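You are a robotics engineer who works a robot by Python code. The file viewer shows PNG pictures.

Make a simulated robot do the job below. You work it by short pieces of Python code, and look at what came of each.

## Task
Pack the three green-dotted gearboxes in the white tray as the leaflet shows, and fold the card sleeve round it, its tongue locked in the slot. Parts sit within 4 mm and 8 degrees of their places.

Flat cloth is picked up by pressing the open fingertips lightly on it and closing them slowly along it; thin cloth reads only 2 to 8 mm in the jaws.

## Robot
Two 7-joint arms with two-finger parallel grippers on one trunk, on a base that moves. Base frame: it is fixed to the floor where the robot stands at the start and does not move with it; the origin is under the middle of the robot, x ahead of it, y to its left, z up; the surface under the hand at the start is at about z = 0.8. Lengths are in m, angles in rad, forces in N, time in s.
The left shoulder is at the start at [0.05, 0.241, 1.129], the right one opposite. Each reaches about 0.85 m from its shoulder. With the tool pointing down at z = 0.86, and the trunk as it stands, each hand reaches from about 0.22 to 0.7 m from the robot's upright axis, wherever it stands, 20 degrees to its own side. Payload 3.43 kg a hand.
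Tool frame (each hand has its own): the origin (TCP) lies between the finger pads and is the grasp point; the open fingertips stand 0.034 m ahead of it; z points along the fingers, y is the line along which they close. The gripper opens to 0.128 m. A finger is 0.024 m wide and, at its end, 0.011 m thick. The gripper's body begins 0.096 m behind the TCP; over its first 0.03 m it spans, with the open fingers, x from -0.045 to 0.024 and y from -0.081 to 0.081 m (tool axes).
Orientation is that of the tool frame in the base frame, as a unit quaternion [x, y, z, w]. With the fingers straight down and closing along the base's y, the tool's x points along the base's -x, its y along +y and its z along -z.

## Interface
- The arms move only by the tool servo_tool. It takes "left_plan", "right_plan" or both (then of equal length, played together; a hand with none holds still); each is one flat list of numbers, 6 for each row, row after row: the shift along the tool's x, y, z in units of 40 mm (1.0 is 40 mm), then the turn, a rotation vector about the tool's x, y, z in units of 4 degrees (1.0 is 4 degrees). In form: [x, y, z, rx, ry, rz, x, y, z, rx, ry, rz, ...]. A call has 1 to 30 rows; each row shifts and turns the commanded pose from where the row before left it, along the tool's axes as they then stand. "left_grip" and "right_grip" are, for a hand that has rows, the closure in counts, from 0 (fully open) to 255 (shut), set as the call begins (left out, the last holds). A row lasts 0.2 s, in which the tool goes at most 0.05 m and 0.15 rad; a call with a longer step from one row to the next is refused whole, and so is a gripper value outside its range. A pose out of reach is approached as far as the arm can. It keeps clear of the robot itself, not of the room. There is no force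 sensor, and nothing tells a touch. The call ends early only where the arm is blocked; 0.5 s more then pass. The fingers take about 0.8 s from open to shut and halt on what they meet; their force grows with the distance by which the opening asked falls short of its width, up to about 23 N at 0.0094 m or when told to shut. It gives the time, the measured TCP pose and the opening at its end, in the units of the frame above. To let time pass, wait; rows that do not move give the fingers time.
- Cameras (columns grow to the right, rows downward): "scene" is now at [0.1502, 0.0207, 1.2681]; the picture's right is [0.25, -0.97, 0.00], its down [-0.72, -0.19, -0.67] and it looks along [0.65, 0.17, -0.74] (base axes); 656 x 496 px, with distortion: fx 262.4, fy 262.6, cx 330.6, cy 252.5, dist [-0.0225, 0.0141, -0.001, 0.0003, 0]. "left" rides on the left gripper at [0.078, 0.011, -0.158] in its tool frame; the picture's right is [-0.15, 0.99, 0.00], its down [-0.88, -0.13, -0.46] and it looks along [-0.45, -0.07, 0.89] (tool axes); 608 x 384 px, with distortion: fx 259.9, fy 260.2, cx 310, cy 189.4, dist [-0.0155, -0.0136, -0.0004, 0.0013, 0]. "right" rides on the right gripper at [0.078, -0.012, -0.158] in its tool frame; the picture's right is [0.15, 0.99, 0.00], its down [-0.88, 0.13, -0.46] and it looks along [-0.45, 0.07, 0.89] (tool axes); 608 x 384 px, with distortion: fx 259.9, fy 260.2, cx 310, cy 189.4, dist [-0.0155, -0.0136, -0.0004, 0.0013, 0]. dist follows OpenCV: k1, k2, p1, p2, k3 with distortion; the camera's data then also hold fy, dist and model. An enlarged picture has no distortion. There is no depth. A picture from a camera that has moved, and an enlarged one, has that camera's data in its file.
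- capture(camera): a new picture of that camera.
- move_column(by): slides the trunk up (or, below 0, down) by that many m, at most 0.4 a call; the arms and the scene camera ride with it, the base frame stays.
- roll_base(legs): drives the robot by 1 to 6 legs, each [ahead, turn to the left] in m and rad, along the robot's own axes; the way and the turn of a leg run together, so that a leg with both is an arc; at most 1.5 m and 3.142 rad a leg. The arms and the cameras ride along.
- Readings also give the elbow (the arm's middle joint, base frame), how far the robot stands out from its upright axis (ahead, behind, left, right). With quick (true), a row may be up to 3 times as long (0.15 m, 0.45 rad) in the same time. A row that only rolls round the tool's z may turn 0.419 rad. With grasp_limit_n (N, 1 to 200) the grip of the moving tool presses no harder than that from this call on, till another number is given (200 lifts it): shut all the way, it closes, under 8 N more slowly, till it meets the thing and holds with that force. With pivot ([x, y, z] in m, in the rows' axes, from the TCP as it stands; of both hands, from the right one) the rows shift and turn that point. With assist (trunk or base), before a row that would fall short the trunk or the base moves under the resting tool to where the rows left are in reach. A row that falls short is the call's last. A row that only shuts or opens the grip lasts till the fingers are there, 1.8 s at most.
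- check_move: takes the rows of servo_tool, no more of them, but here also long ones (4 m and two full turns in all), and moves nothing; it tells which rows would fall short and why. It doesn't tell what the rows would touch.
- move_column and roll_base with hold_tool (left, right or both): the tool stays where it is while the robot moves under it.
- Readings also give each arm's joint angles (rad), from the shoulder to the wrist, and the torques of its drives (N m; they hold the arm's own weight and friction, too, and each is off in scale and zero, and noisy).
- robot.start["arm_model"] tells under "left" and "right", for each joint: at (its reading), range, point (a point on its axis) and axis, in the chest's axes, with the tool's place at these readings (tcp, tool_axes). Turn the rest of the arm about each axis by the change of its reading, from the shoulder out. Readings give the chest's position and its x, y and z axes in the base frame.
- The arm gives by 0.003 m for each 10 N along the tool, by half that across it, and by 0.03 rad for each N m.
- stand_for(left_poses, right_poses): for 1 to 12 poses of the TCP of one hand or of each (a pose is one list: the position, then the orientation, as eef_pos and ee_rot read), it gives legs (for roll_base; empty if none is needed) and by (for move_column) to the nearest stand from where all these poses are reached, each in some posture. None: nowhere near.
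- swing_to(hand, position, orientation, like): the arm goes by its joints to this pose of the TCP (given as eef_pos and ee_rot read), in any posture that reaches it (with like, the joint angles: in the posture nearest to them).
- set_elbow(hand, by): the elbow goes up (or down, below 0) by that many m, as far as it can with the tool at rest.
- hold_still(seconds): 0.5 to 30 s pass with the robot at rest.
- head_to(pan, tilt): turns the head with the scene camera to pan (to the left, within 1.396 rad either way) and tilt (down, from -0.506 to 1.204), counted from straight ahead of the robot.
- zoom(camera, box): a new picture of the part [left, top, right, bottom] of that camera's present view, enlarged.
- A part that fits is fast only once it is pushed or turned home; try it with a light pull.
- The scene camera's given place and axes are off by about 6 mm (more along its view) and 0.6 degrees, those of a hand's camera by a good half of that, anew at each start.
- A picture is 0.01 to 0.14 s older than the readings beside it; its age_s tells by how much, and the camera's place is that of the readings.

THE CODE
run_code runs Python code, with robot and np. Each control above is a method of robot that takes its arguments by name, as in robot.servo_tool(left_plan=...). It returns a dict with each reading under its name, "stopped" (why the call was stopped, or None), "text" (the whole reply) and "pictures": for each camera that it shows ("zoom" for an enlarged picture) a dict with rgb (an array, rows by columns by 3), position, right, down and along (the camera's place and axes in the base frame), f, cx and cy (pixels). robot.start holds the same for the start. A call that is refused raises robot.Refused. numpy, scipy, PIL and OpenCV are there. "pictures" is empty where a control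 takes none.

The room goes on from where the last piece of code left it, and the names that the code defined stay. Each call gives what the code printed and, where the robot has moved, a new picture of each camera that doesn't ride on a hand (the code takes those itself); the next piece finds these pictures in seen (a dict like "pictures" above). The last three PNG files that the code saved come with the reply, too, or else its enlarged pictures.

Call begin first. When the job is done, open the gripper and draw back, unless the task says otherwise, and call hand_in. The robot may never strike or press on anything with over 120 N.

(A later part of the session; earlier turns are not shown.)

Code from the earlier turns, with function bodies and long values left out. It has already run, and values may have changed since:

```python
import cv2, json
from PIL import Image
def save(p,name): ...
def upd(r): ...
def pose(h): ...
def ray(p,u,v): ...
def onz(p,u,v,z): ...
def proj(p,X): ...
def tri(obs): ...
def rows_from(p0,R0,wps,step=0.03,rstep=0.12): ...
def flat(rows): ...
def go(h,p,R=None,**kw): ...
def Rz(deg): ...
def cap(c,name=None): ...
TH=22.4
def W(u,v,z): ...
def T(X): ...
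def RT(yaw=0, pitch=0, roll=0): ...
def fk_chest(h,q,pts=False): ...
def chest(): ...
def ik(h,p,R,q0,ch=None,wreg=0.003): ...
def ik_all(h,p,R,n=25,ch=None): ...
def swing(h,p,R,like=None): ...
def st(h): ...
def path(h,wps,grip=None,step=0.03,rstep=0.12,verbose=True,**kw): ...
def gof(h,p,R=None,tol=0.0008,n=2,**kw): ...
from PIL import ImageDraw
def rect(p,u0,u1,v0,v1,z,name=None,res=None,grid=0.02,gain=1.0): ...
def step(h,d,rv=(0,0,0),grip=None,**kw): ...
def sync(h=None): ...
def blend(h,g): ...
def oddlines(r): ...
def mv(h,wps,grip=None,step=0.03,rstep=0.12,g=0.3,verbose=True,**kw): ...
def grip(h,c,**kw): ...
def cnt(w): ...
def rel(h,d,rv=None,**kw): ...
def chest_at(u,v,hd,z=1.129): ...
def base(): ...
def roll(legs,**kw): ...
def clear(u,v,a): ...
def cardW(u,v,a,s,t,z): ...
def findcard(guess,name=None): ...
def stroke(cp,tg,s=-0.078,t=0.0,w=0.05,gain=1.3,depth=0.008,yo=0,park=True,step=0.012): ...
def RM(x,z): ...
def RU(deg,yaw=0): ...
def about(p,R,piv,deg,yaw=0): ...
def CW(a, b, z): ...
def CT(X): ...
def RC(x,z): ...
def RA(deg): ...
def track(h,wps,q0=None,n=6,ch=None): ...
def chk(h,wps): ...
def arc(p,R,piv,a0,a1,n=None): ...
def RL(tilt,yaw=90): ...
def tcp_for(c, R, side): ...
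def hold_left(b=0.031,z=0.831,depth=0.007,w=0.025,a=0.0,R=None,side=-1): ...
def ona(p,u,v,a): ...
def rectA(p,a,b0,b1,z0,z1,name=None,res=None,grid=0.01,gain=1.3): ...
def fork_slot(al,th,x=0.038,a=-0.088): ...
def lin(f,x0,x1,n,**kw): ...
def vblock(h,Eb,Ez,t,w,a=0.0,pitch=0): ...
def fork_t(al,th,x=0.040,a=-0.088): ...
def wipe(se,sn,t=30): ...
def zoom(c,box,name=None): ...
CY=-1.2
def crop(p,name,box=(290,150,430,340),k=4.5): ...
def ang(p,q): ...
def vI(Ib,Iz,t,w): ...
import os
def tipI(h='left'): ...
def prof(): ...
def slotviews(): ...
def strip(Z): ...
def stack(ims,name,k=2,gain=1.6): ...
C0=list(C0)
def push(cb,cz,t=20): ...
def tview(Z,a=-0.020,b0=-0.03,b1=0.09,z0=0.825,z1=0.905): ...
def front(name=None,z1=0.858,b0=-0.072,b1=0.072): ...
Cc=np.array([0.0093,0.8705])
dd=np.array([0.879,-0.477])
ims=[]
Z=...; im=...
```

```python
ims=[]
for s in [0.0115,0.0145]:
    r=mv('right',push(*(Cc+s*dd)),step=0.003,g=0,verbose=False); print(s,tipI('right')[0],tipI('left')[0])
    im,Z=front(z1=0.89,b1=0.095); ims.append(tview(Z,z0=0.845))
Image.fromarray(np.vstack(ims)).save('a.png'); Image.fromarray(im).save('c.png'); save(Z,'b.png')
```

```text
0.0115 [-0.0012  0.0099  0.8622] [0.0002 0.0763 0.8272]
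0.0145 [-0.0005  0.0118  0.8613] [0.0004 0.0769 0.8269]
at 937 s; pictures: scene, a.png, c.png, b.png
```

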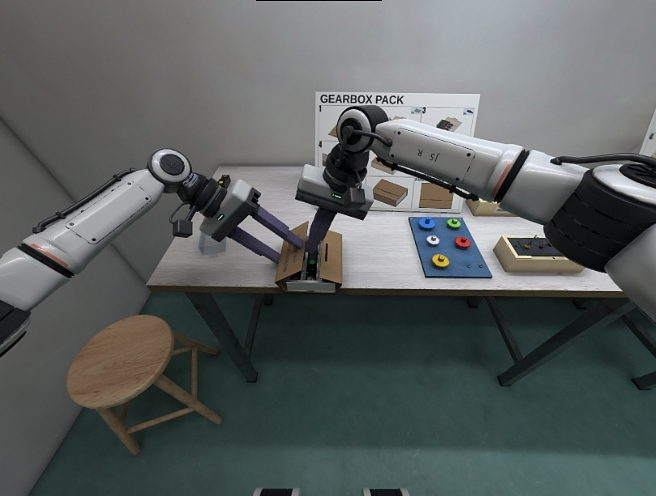

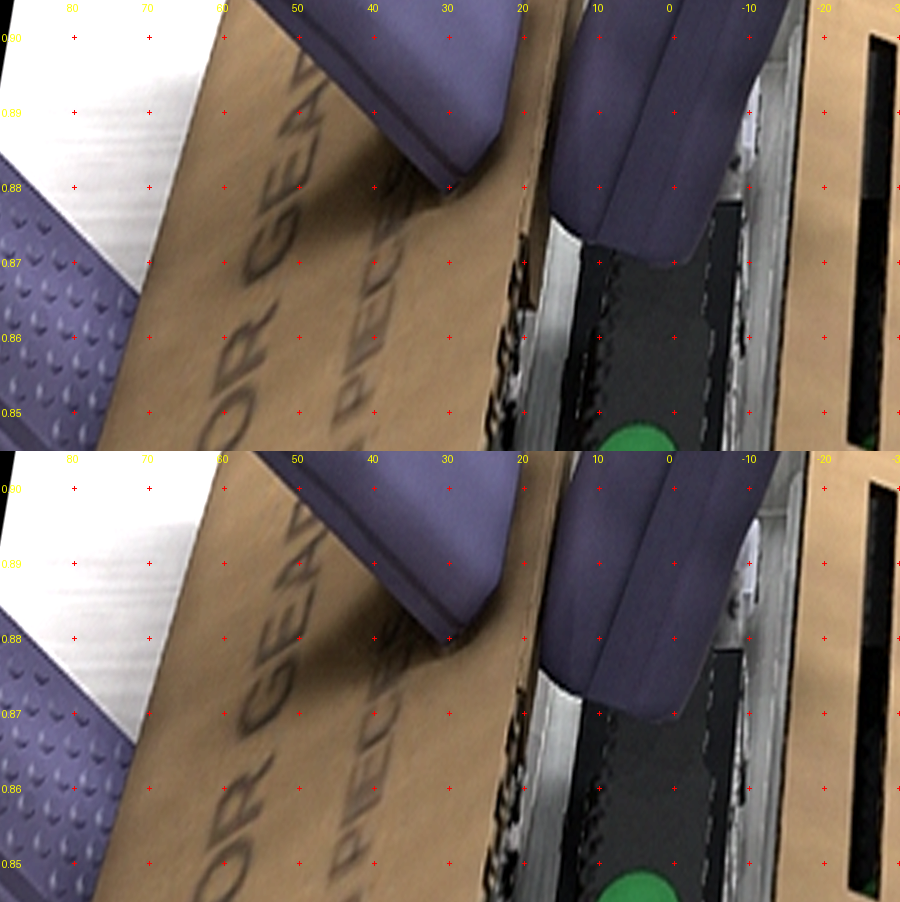

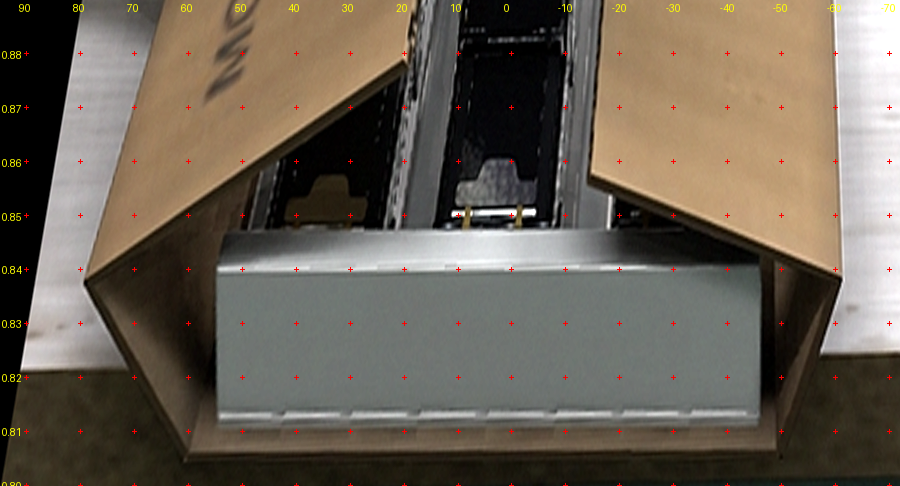

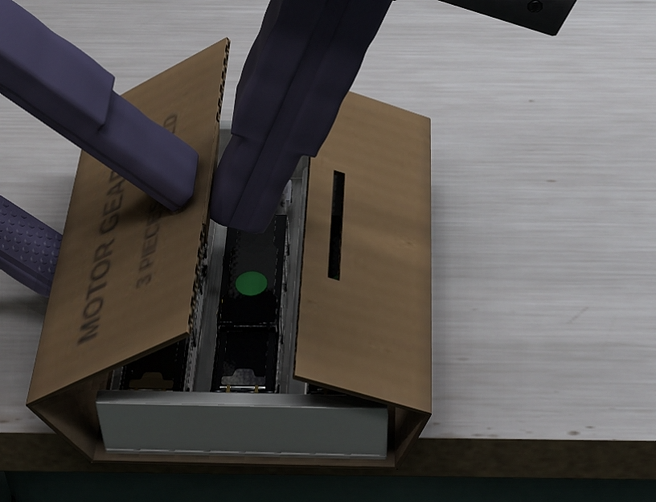

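```python
upd(robot.hold_still(seconds=5))
r=mv('right',[push(*(Cc+0.004*dd+[0,-0.001])),push(*(Cc-0.012*dd))],step=0.004,g=0.3,verbose=False)
def tv(Z): return tview(Z,b0=-0.01,b1=0.05,z0=0.858,z1=0.885)
ims=[]
for w in [0,10,30]:
    if w: upd(robot.hold_still(seconds=w))
    im,Z=front(z1=0.89,b1=0.095); ims.append(tv(Z))
Image.fromarray(np.vstack(ims)).save('a.png'); Image.fromarray(im).save('c.png')
```

```text
at 984 s; pictures: scene, a.png, c.png
```

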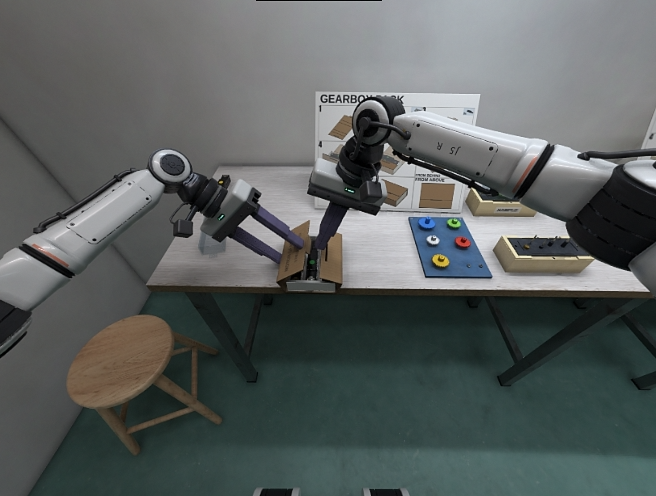

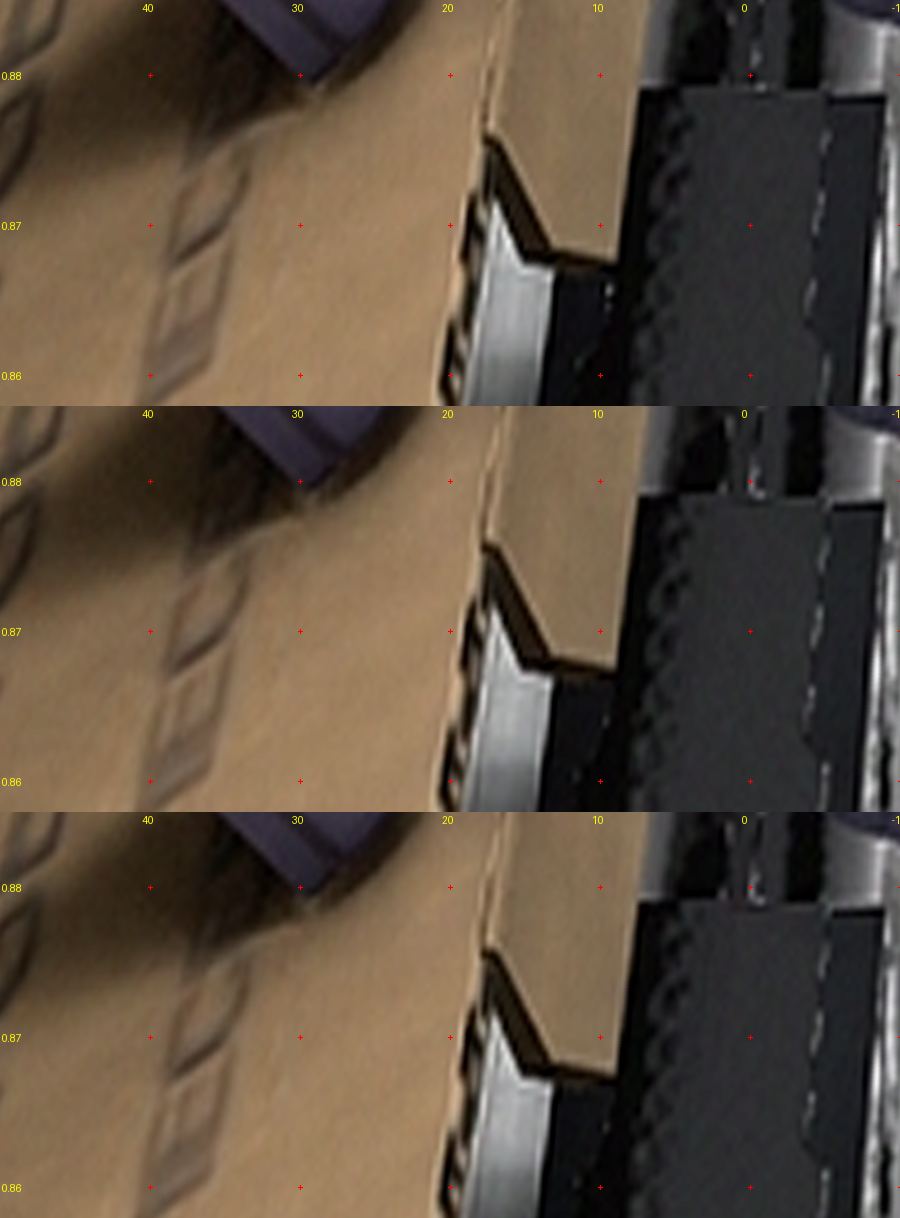

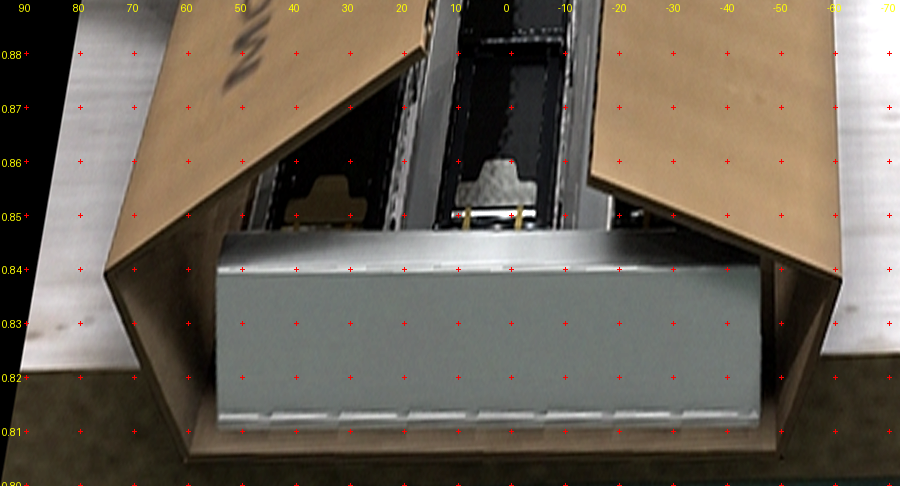

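```python
r=mv('right',[push(-0.02,0.895),(CW(0.03,-0.06,0.925),RT(CY,0))],step=0.015)
pr=robot.capture(camera='right')['pictures']['right']; print(CT(np.array(pr['position'])))
q=proj(pr,[CW(a,b,0.83) for a in (-0.085,0.085) for b in (-0.065,0.085)]); print(q)
box=[q[:,0].min(),max(q[:,1].min(),0),q[:,0].max(),q[:,1].max()]
Zf=zoom('right',box,'b.png')
def rectC(p,a0,a1,b0,b1,z,name=None,res=None,grid=0.01,gain=1.5):
    res=res or max(a1-a0,b1-b0)/1000
    As=np.arange(a1,a0,-res); bs=np.arange(b1,b0,-res); B,A=np.meshgrid(bs,As)
    X=W(C0[0],C0[1],0)+Rz(TH+CY).apply(np.stack([A.ravel(),B.ravel(),np.full(A.size,z)],1))
    C=(X-np.array(p['position']))@np.array([p['right'],p['down'],p['along']],float).T
    x=C[:,0]/C[:,2]; y=C[:,1]/C[:,2]
    if p.get('dist') is not None:
        k1,k2,p1,p2,k3=p['dist']; r2=x*x+y*y; f=1+k1*r2+k2*r2*r2
        x,y=x*f+2*p1*x*y+p2*(r2+2*x*x),y*f+p1*(r2+2*y*y)+2*p2*x*y
    mx=(x*p['f']+p['cx']).reshape(B.shape).astype(np.float32); my=(y*p.get('fy',p['f'])+p['cy']).reshape(B.shape).astype(np.float32)
    img=np.clip(cv2.remap(np.asarray(p['rgb']),mx,my,cv2.INTER_CUBIC).astype(float)*gain,0,255).astype(np.uint8)
    im=Image.fromarray(img); d=ImageDraw.Draw(im)
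    for a in np.arange(np.ceil(a0/grid)*grid,a1,grid):
        y_=(a1-a)/res; d.text((2,y_-5),'%d'%round(a*1000),fill=(255,255,0))
        for b in np.arange(np.ceil(b0/grid)*grid,b1,grid):
            x_=(b1-b)/res; d.line([x_-2,y_,x_+2,y_],fill=(255,0,0)); d.line([x_,y_-2,x_,y_+2],fill=(255,0,0))
    for b in np.arange(np.ceil(b0/grid)*grid,b1,grid): d.text(((b1-b)/res-8,2),'%d'%round(b*1000),fill=(255,255,0))
    if name: im.save(name)
    return im
rectC(Zf,-0.085,0.085,-0.065,0.075,0.83,'a.png')
```

```text
right T [ 0.4381 -0.0415  0.9254] err [ 0.9 -0.8  0.4] rot [0.05 0.22 0.  ] w 0.0 t 985.2
[-0.0454 -0.0726  1.0828]
[[326.9832   6.7148]
 [498.69    40.3386]
 [299.3265 191.3541]
 [430.4012 208.8788]]
at 985 s; pictures: scene, b.png, a.png
```

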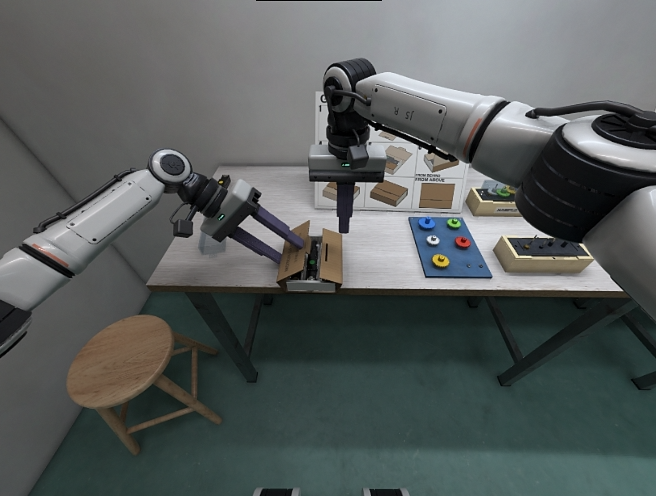

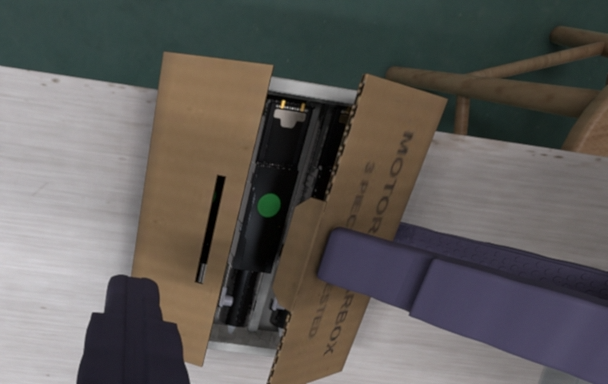

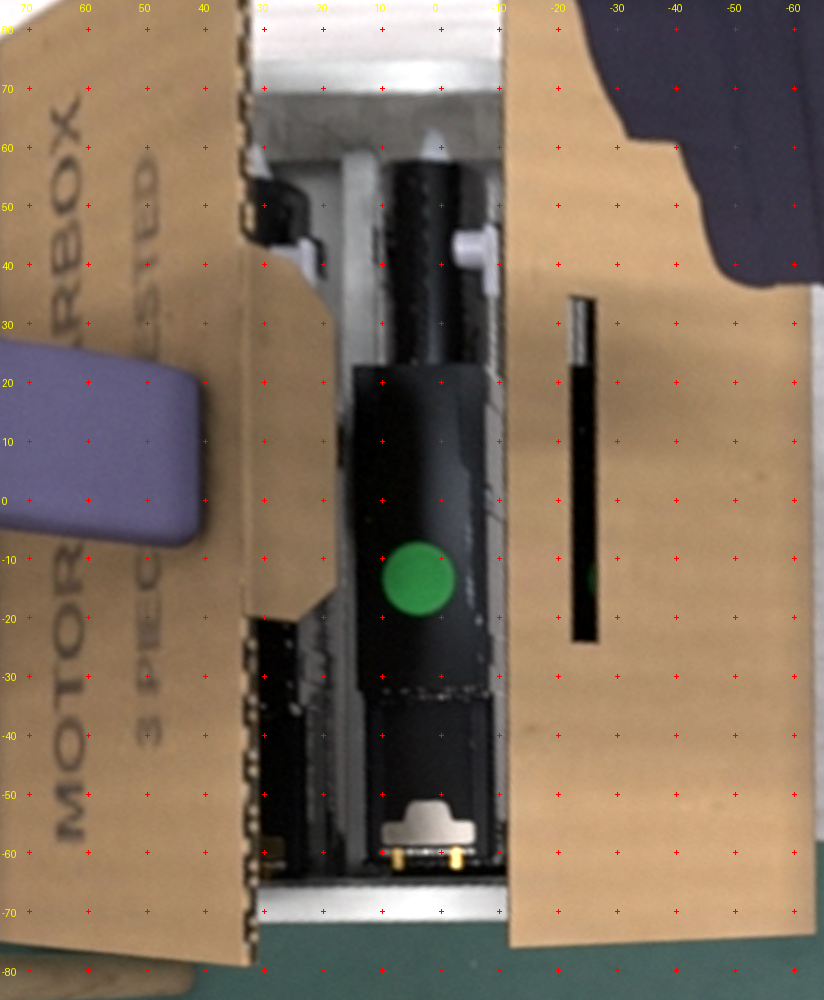

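```python
C0[1]+=0.0054
r=mv('right',[vblock('right',-0.09,0.89,30,0.034),vblock('right',-0.085,0.845,43,0.034)],grip=cnt(0.034),step=0.012)
r=mv('right',vblock('right',-0.071,0.828,43,0.034),step=0.005)
im0,Z=front(z1=0.885,b1=0.09)
r=mv('right',vblock('right',-0.063,0.8145,43,0.034),step=0.003,g=0,verbose=False); print(tipI('right'))
im,Z=front(z1=0.885,b1=0.09)
Image.fromarray(np.vstack([im0,im])).save('a.png'); save(Z,'b.png')
```

```text
right T [ 0.4044 -0.0688  0.8818] err [-2.1  1.6  0.3] rot [-0.23  0.14  0.27] w 0.0339 t 987.3
right T [ 0.4067 -0.0562  0.8665] err [-0.1  0.2  2. ] rot [-0.01  0.18  0.04] w 0.0339 t 988.7
(array([ 0.0001, -0.0382,  0.837 ]), array([ 0.    , -0.0632,  0.8135]))
at 990 s; pictures: scene, a.png, b.png
```

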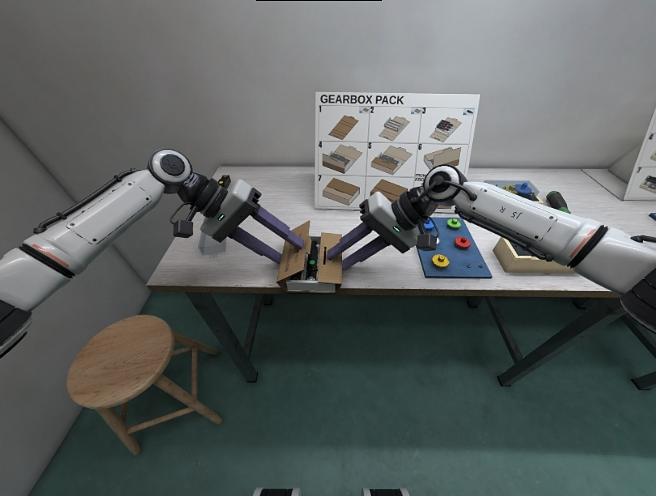

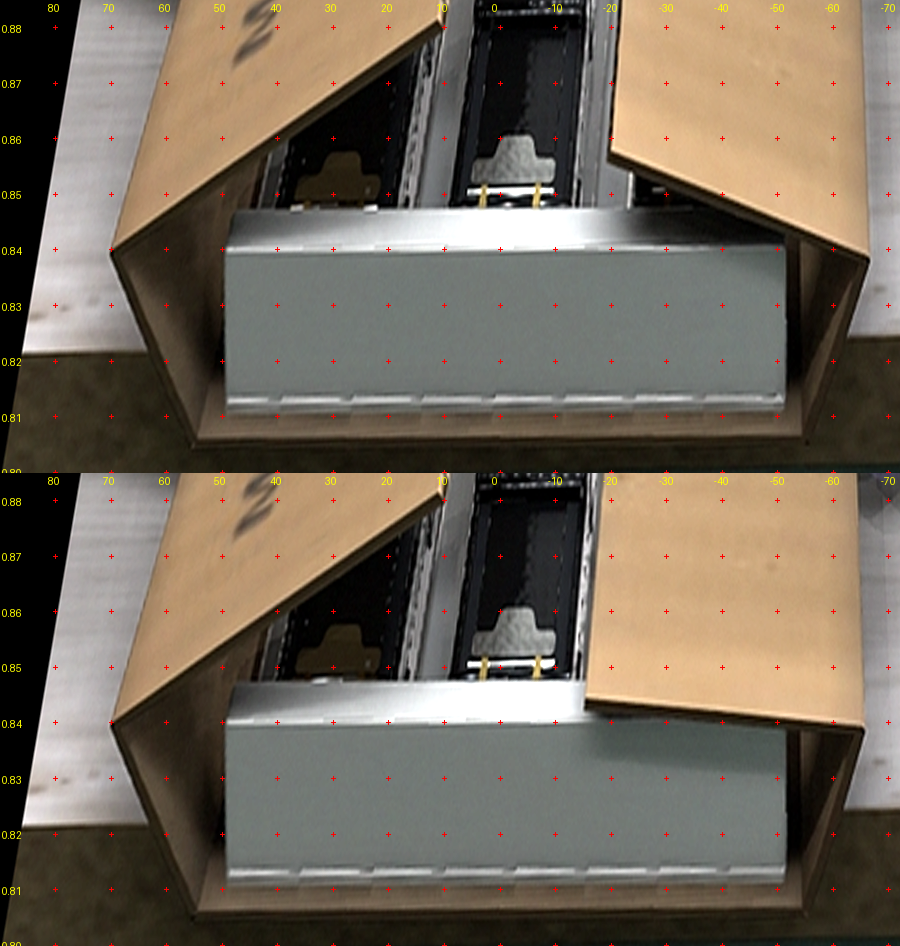

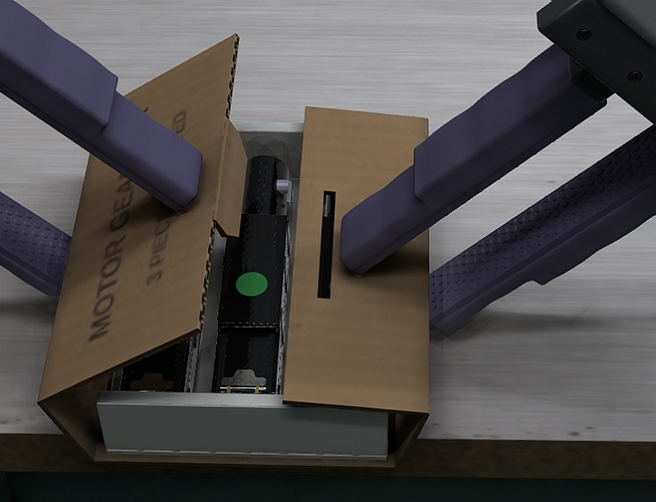

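```python
r=mv('right',vblock('right',-0.057,0.8135,43,0.034),step=0.002,g=0,verbose=False); print(tipI('right'))
im0,Z=front(z1=0.865,b1=0.09)
for w,Eb,Ez in [(0.029,-0.0545,0.8135),(0.024,-0.0535,0.8145)]:
    r=mv('right',vblock('right',Eb,Ez,43,w),grip=cnt(w),step=0.0012,g=0,verbose=False); print(tipI('right'))
im,Z=front(z1=0.865,b1=0.09)
Image.fromarray(np.vstack([im0,im])).save('a.png'); save(Z,'b.png')
```

```text
(array([ 0.0005, -0.0334,  0.8349]), array([ 0.0005, -0.0583,  0.8117]))
(array([-0.0002, -0.0342,  0.8354]), array([-0.0002, -0.0565,  0.8144]))
(array([ 0.0001, -0.0353,  0.8349]), array([ 0.0001, -0.0564,  0.815 ]))
at 993 s; pictures: scene, a.png, b.png
```

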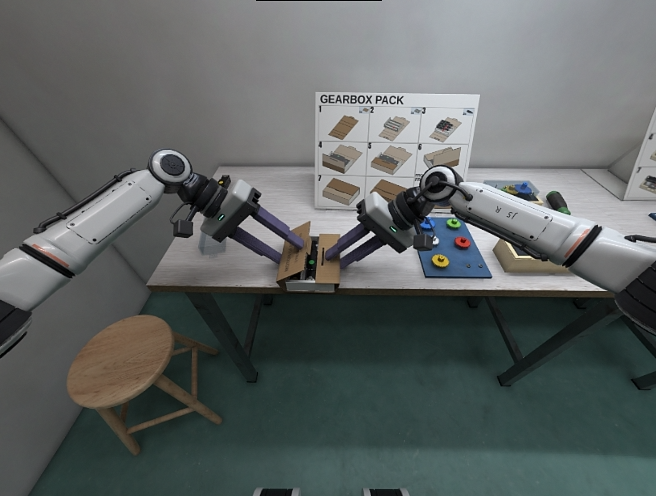

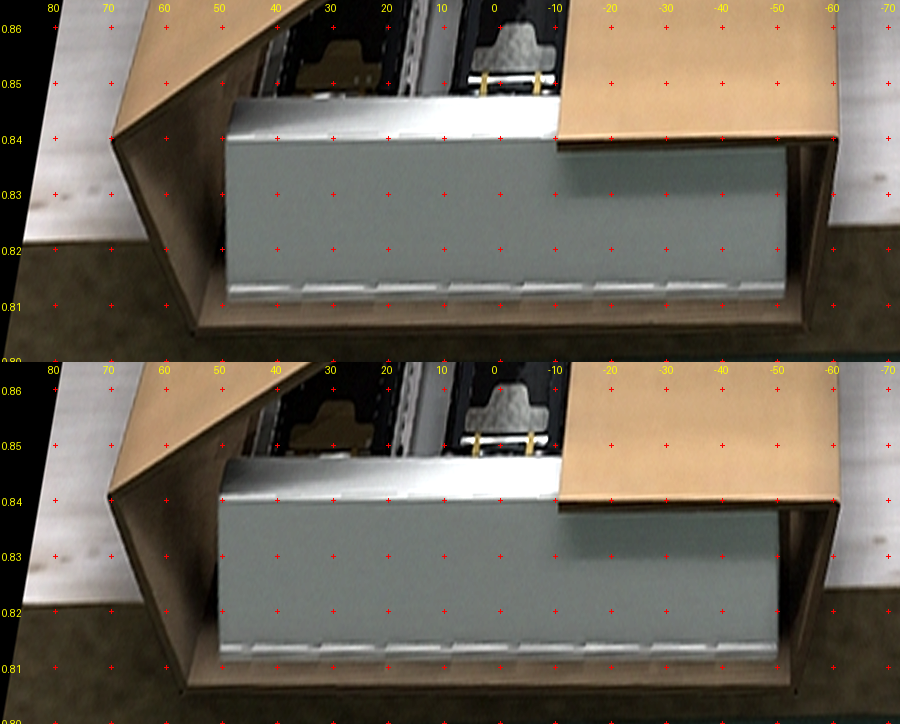

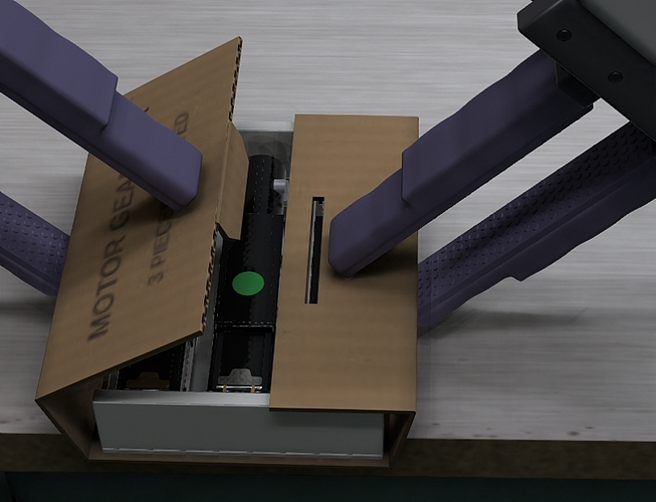

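```python
r=grip('right',cnt(0.036))
r=mv('right',[vblock('right',-0.063,0.820,43,0.036),vblock('right',-0.068,0.8285,43,0.036)],step=0.003,g=0.3,verbose=False); print(tipI('right'))
r=mv('right',[vblock('right',-0.066,0.8285,43,0.030)],grip=cnt(0.030),step=0.002,g=0.3,verbose=False); print(tipI('right'))
ims=[]
for El,Er,t in [(0.0665,-0.0585,42),(0.0625,-0.0535,38)]:
    r=mv('left',vblock('left',El,0.829,t,0.06),step=0.002,rstep=0.03,g=0,verbose=False)
    r=mv('right',vblock('right',Er,0.8285,43,0.030),step=0.002,g=0,verbose=False); print(tipI('left'),tipI('right'))
    im,Z=front(z1=0.88,b1=0.08); ims.append(im)
Image.fromarray(np.vstack(ims)).save('a.png'); save(Z,'b.png')
```

```text
grip right 0.0363 [ 0.4066 -0.0414  0.8487]
(array([ 0.0006, -0.0421,  0.8531]), array([ 0.0007, -0.0685,  0.8286]))
(array([-0.0003, -0.0446,  0.8484]), array([-0.0002, -0.0668,  0.8279]))
(array([0.0015, 0.0671, 0.8279]), array([0.0011, 0.0224, 0.8682])) (array([-0.0002, -0.037 ,  0.8492]), array([-0.0001, -0.0592,  0.8286]))
(array([0.0004, 0.0642, 0.8275]), array([0.0003, 0.0167, 0.8643])) (array([-0.001 , -0.0327,  0.8479]), array([-0.0009, -0.0551,  0.8271]))
at 1001 s; pictures: scene, a.png, b.png
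```

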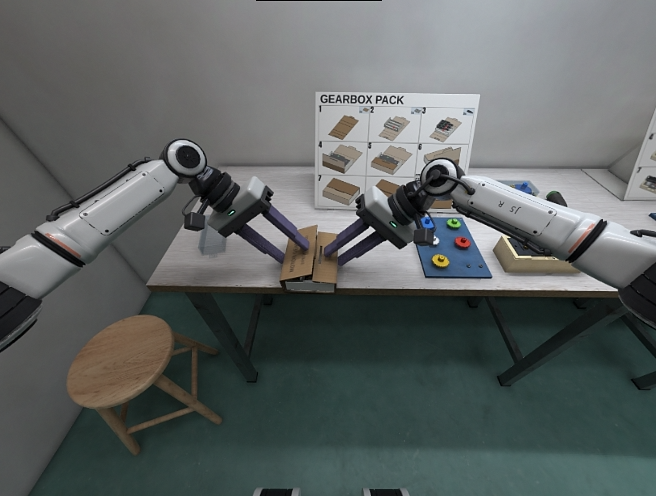

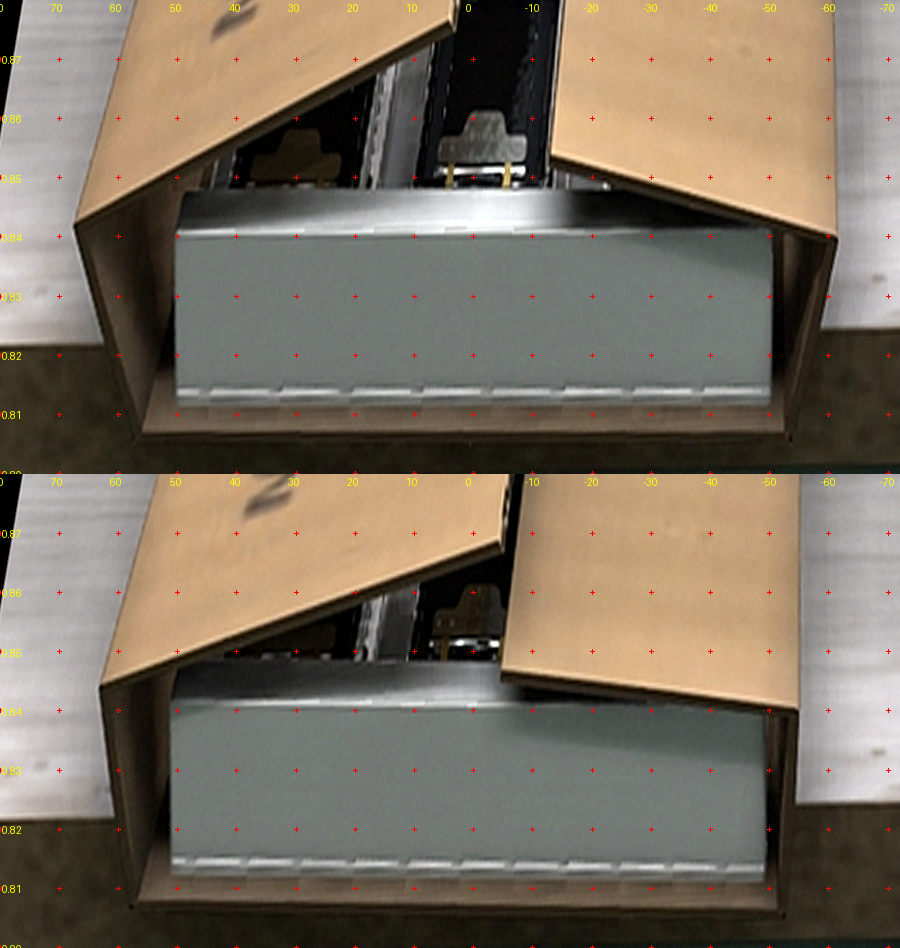

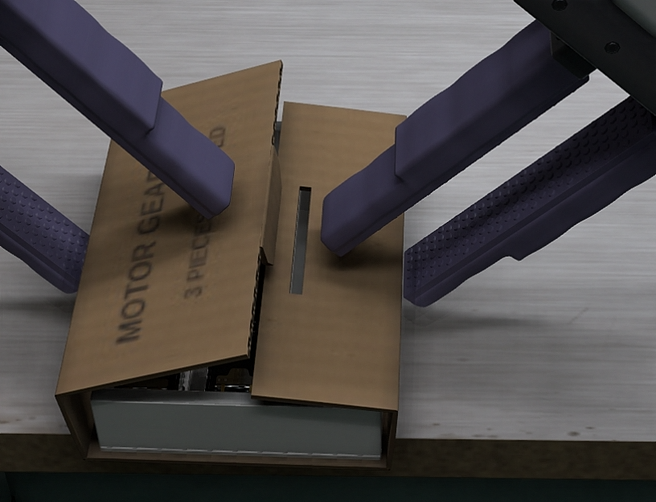

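```python
r=mv('right',vblock('right',-0.0518,0.8285,43,0.030),step=0.002,g=0,verbose=False)
r=mv('left',vblock('left',0.0598,0.829,33,0.06),step=0.002,rstep=0.03,g=0,verbose=False); print(tipI('left'),tipI('right'))
im,Z=front(z1=0.87,b1=0.08)
def tv(Z): return tview(Z,b0=-0.04,b1=0.02,z0=0.83,z1=0.875)
Image.fromarray(np.vstack([tv(Z),im])).save('a.png'); save(Z,'b.png')
def rview(name):
    pr=robot.capture(camera='right')['pictures']['right']
    q=proj(pr,[CW(-0.02,-0.014,0.84)])[0]
    return zoom('right',[q[0]-50,q[1]-35,q[0]+51,q[1]+29],name)
_=rview('c.png')
```

```text
(array([0.0008, 0.0608, 0.8279]), array([0.0004, 0.0103, 0.8605])) (array([-0.0012, -0.0306,  0.8477]), array([-0.0012, -0.0529,  0.8268]))
at 1002 s; pictures: scene, a.png, b.png, c.png
```

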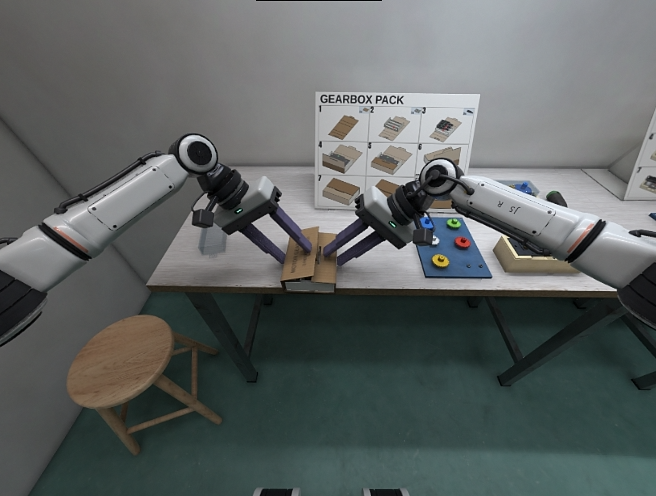

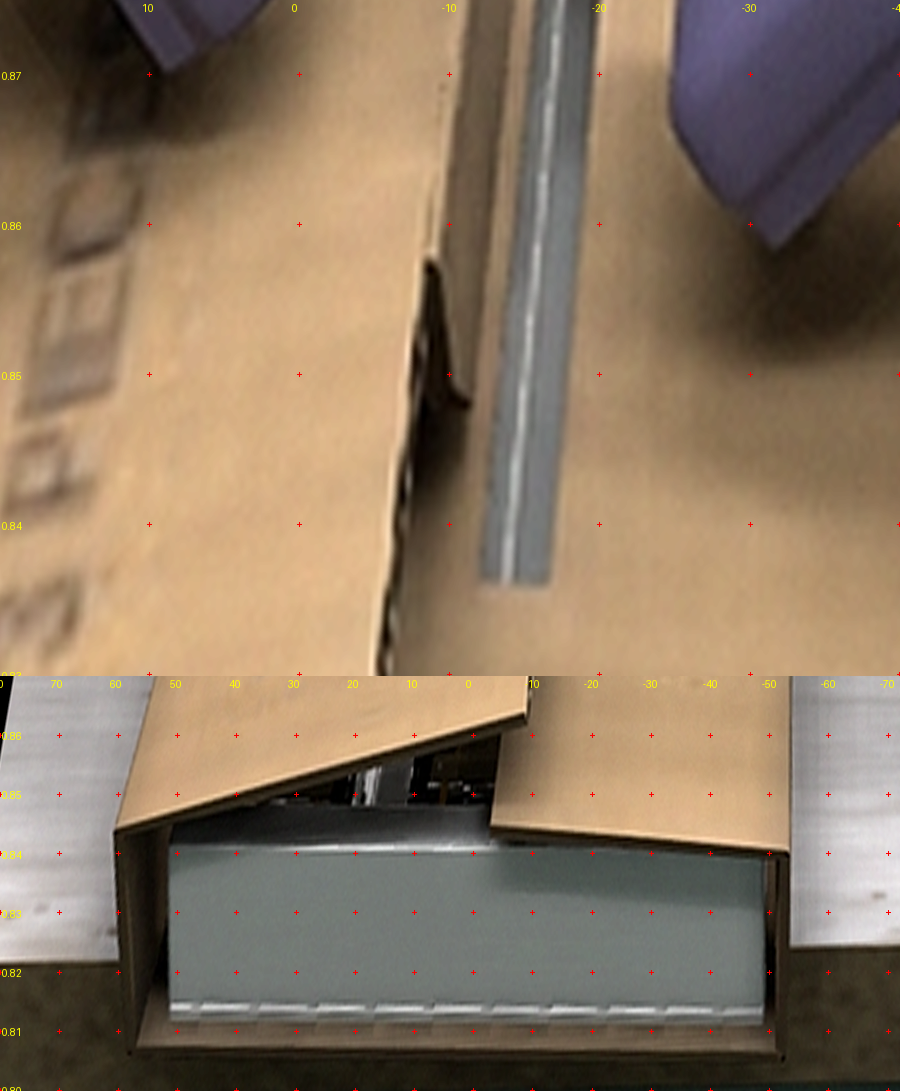

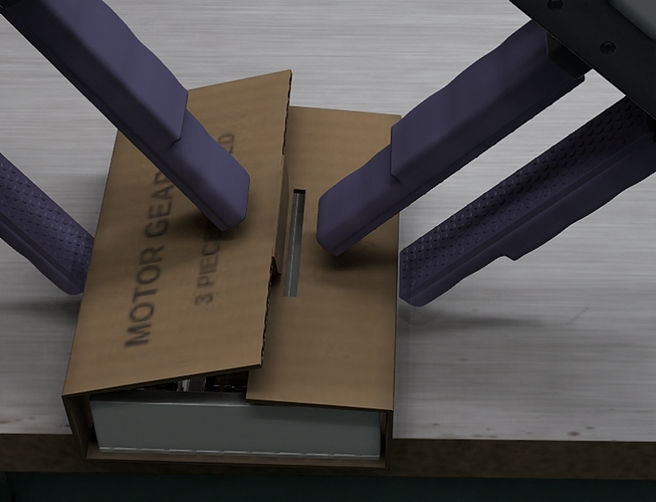

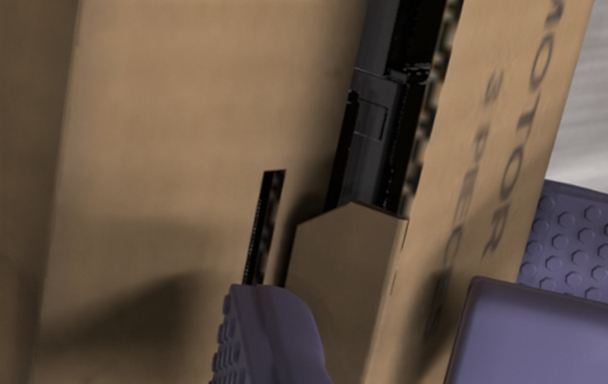

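```python
ims=[]
for El in [0.0578,0.0558]:
    r=mv('left',vblock('left',El,0.829,33,0.06),step=0.002,rstep=0.03,g=0,verbose=False); print(tipI('left'),tipI('right'))
    im,Z=front(z1=0.87,b1=0.08); ims.append(tv(Z)[150:])
Image.fromarray(np.vstack(ims)).save('a.png'); Image.fromarray(im).save('b.png')
_=rview('c.png')
```

```text
(array([-0.0005,  0.0589,  0.8269]), array([-0.0009,  0.0085,  0.8596])) (array([-0.0013, -0.0305,  0.8477]), array([-0.0013, -0.0528,  0.8268]))
(array([0.0002, 0.0577, 0.8272]), array([-0.0002,  0.0069,  0.8598])) (array([-0.0012, -0.0308,  0.8476]), array([-0.0012, -0.0531,  0.8268]))
at 1003 s; pictures: scene, a.png, b.png, c.png
```

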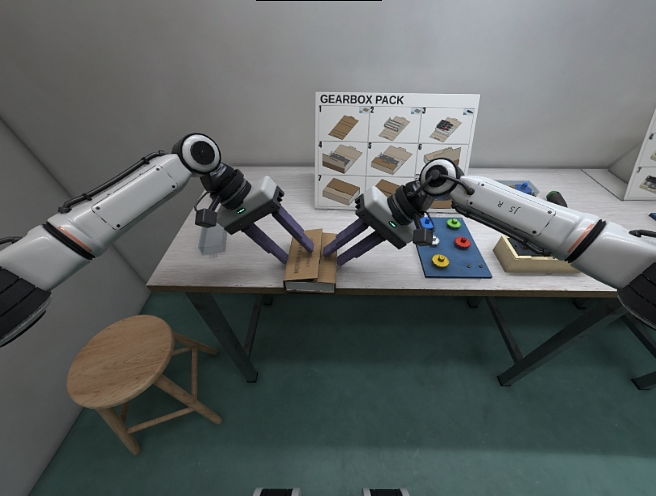

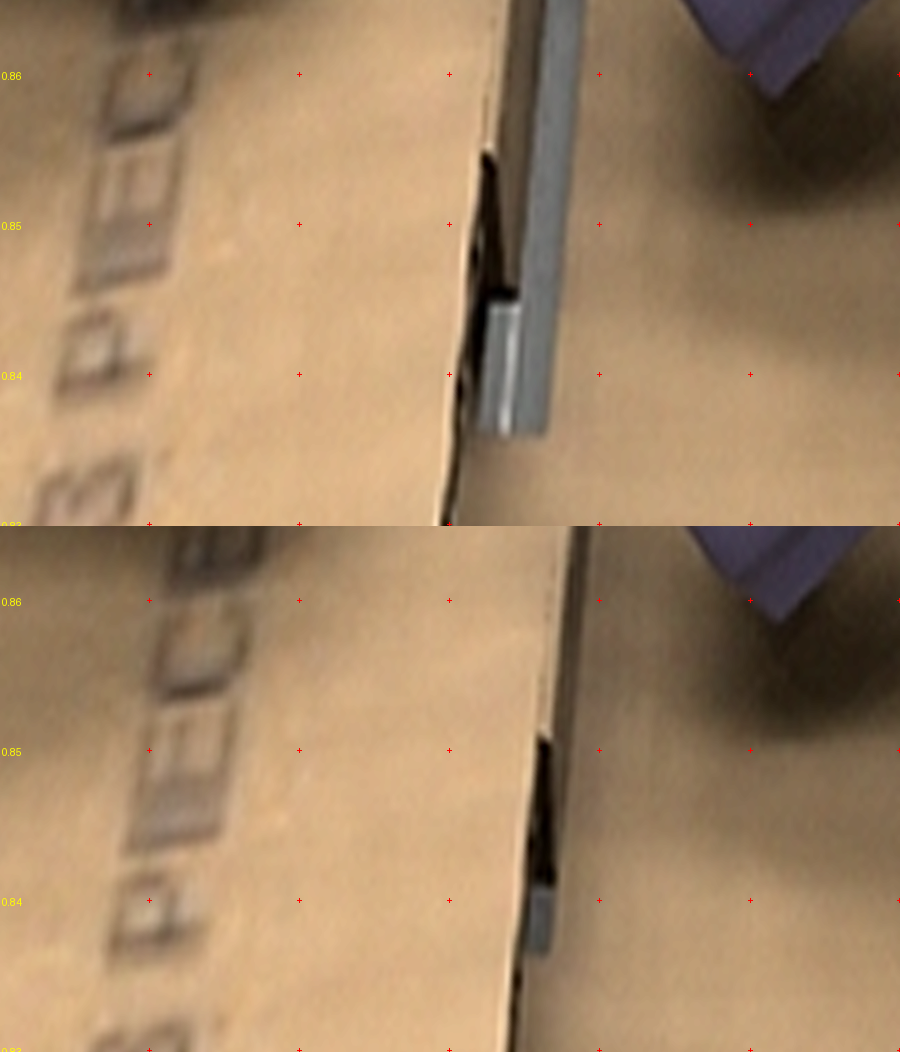

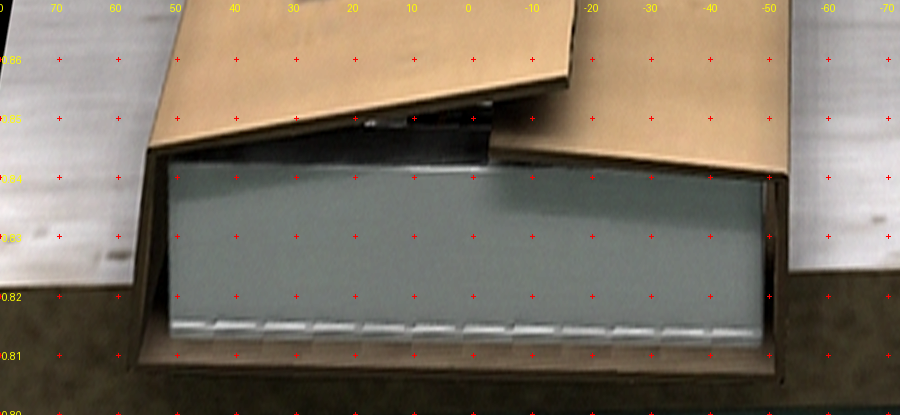

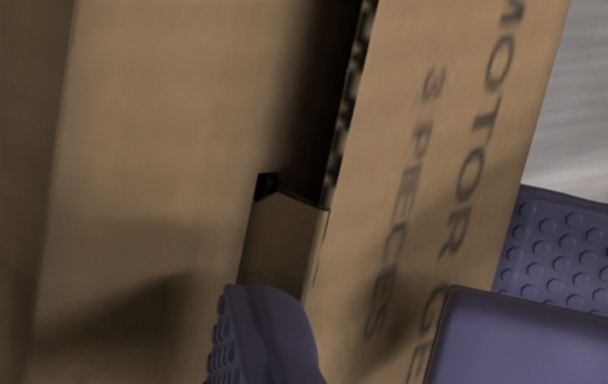

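```python
r=mv('left',[vblock('left',0.057,0.8285,21,0.06),vblock('left',0.0578,0.8245,13,0.06)],step=0.002,rstep=0.03,g=0,verbose=False); print(tipI('left'),tipI('right'))
im0,Z=front(z1=0.86,b1=0.08)
r=mv('left',[vblock('left',0.0578,0.8165,13,0.06)],step=0.002,rstep=0.03,g=0,verbose=False); print(tipI('left'),tipI('right'),r['left_joint torques'])
upd(robot.hold_still(seconds=2))
im,Z=front(z1=0.86,b1=0.08)
Image.fromarray(np.vstack([im0,im])).save('a.png'); save(Z,'b.png')
_=rview('c.png')
```

```text
(array([-0.0007,  0.0575,  0.8261]), array([-0.001 , -0.0009,  0.84  ])) (array([-0.0002, -0.0326,  0.8487]), array([-0.0002, -0.055 ,  0.8279]))
(array([0.    , 0.0574, 0.8235]), array([-0.0002, -0.0016,  0.838 ])) (array([-0.0002, -0.0325,  0.8487]), array([-0.0002, -0.0552,  0.8277])) [8.33, -0.91, 1.54, 0.82, -0.34, 0.66, 0.01]
at 1009 s; pictures: scene, a.png, b.png, c.png
```

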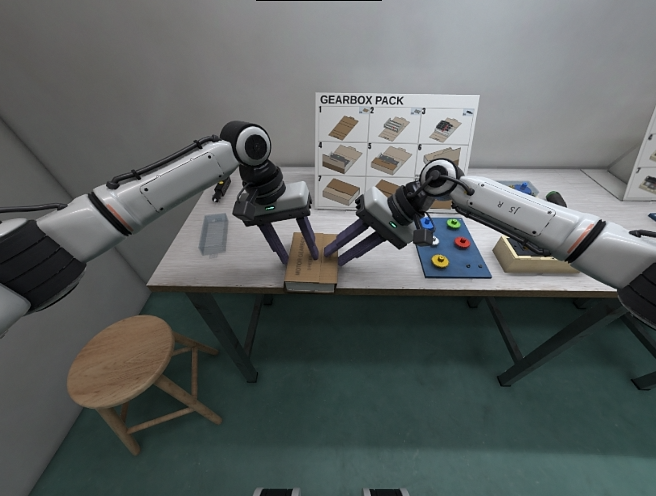

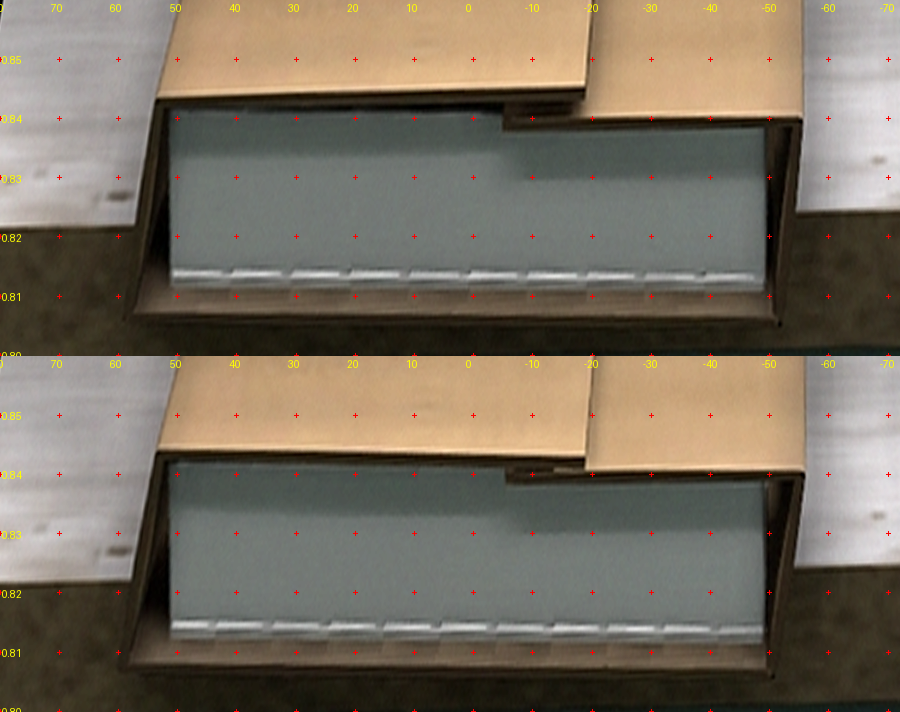

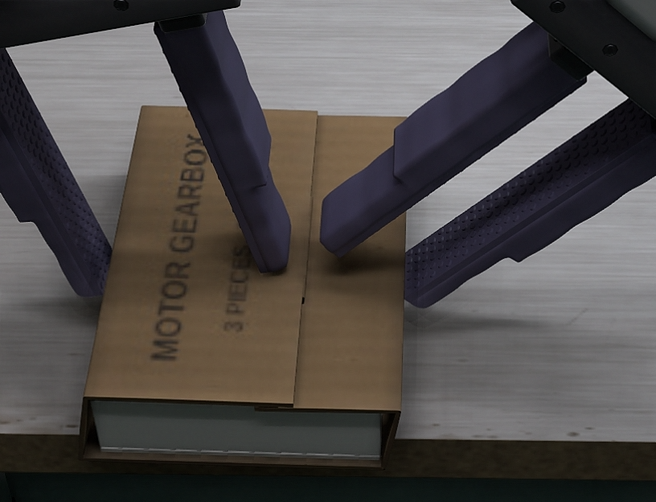

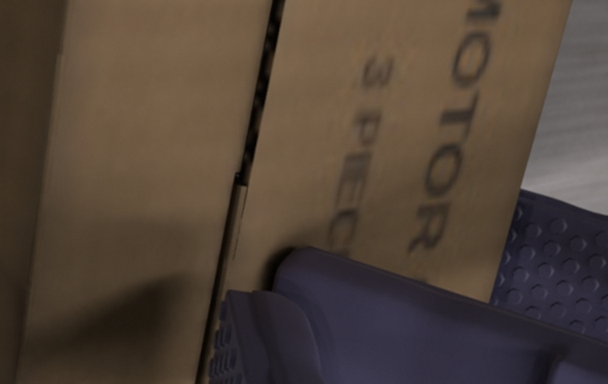

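```python
r=mv('right',vblock('right',-0.066,0.829,43,0.03),step=0.004,g=0.3,verbose=False)
ims=[]
for Ib,Iz in [(0.0005,0.839),(0.004,0.846),(0.008,0.853)]:
    r=mv('left',vI(Ib,Iz,13,0.06),step=0.003,g=0,verbose=False); print(tipI('left'))
    im,Z=front(z1=0.86,b1=0.08); ims.append(im)
Image.fromarray(np.vstack(ims)).save('a.png'); save(Z,'b.png')
```

```text
(array([-0.    ,  0.0575,  0.8265]), array([-0.0001, -0.0011,  0.8405]))
(array([-0.002 ,  0.0654,  0.8327]), array([-0.0022,  0.0073,  0.8463]))
(array([0.    , 0.0665, 0.8384]), array([-0.0001,  0.0084,  0.852 ]))
at 1014 s; pictures: scene, a.png, b.png
```

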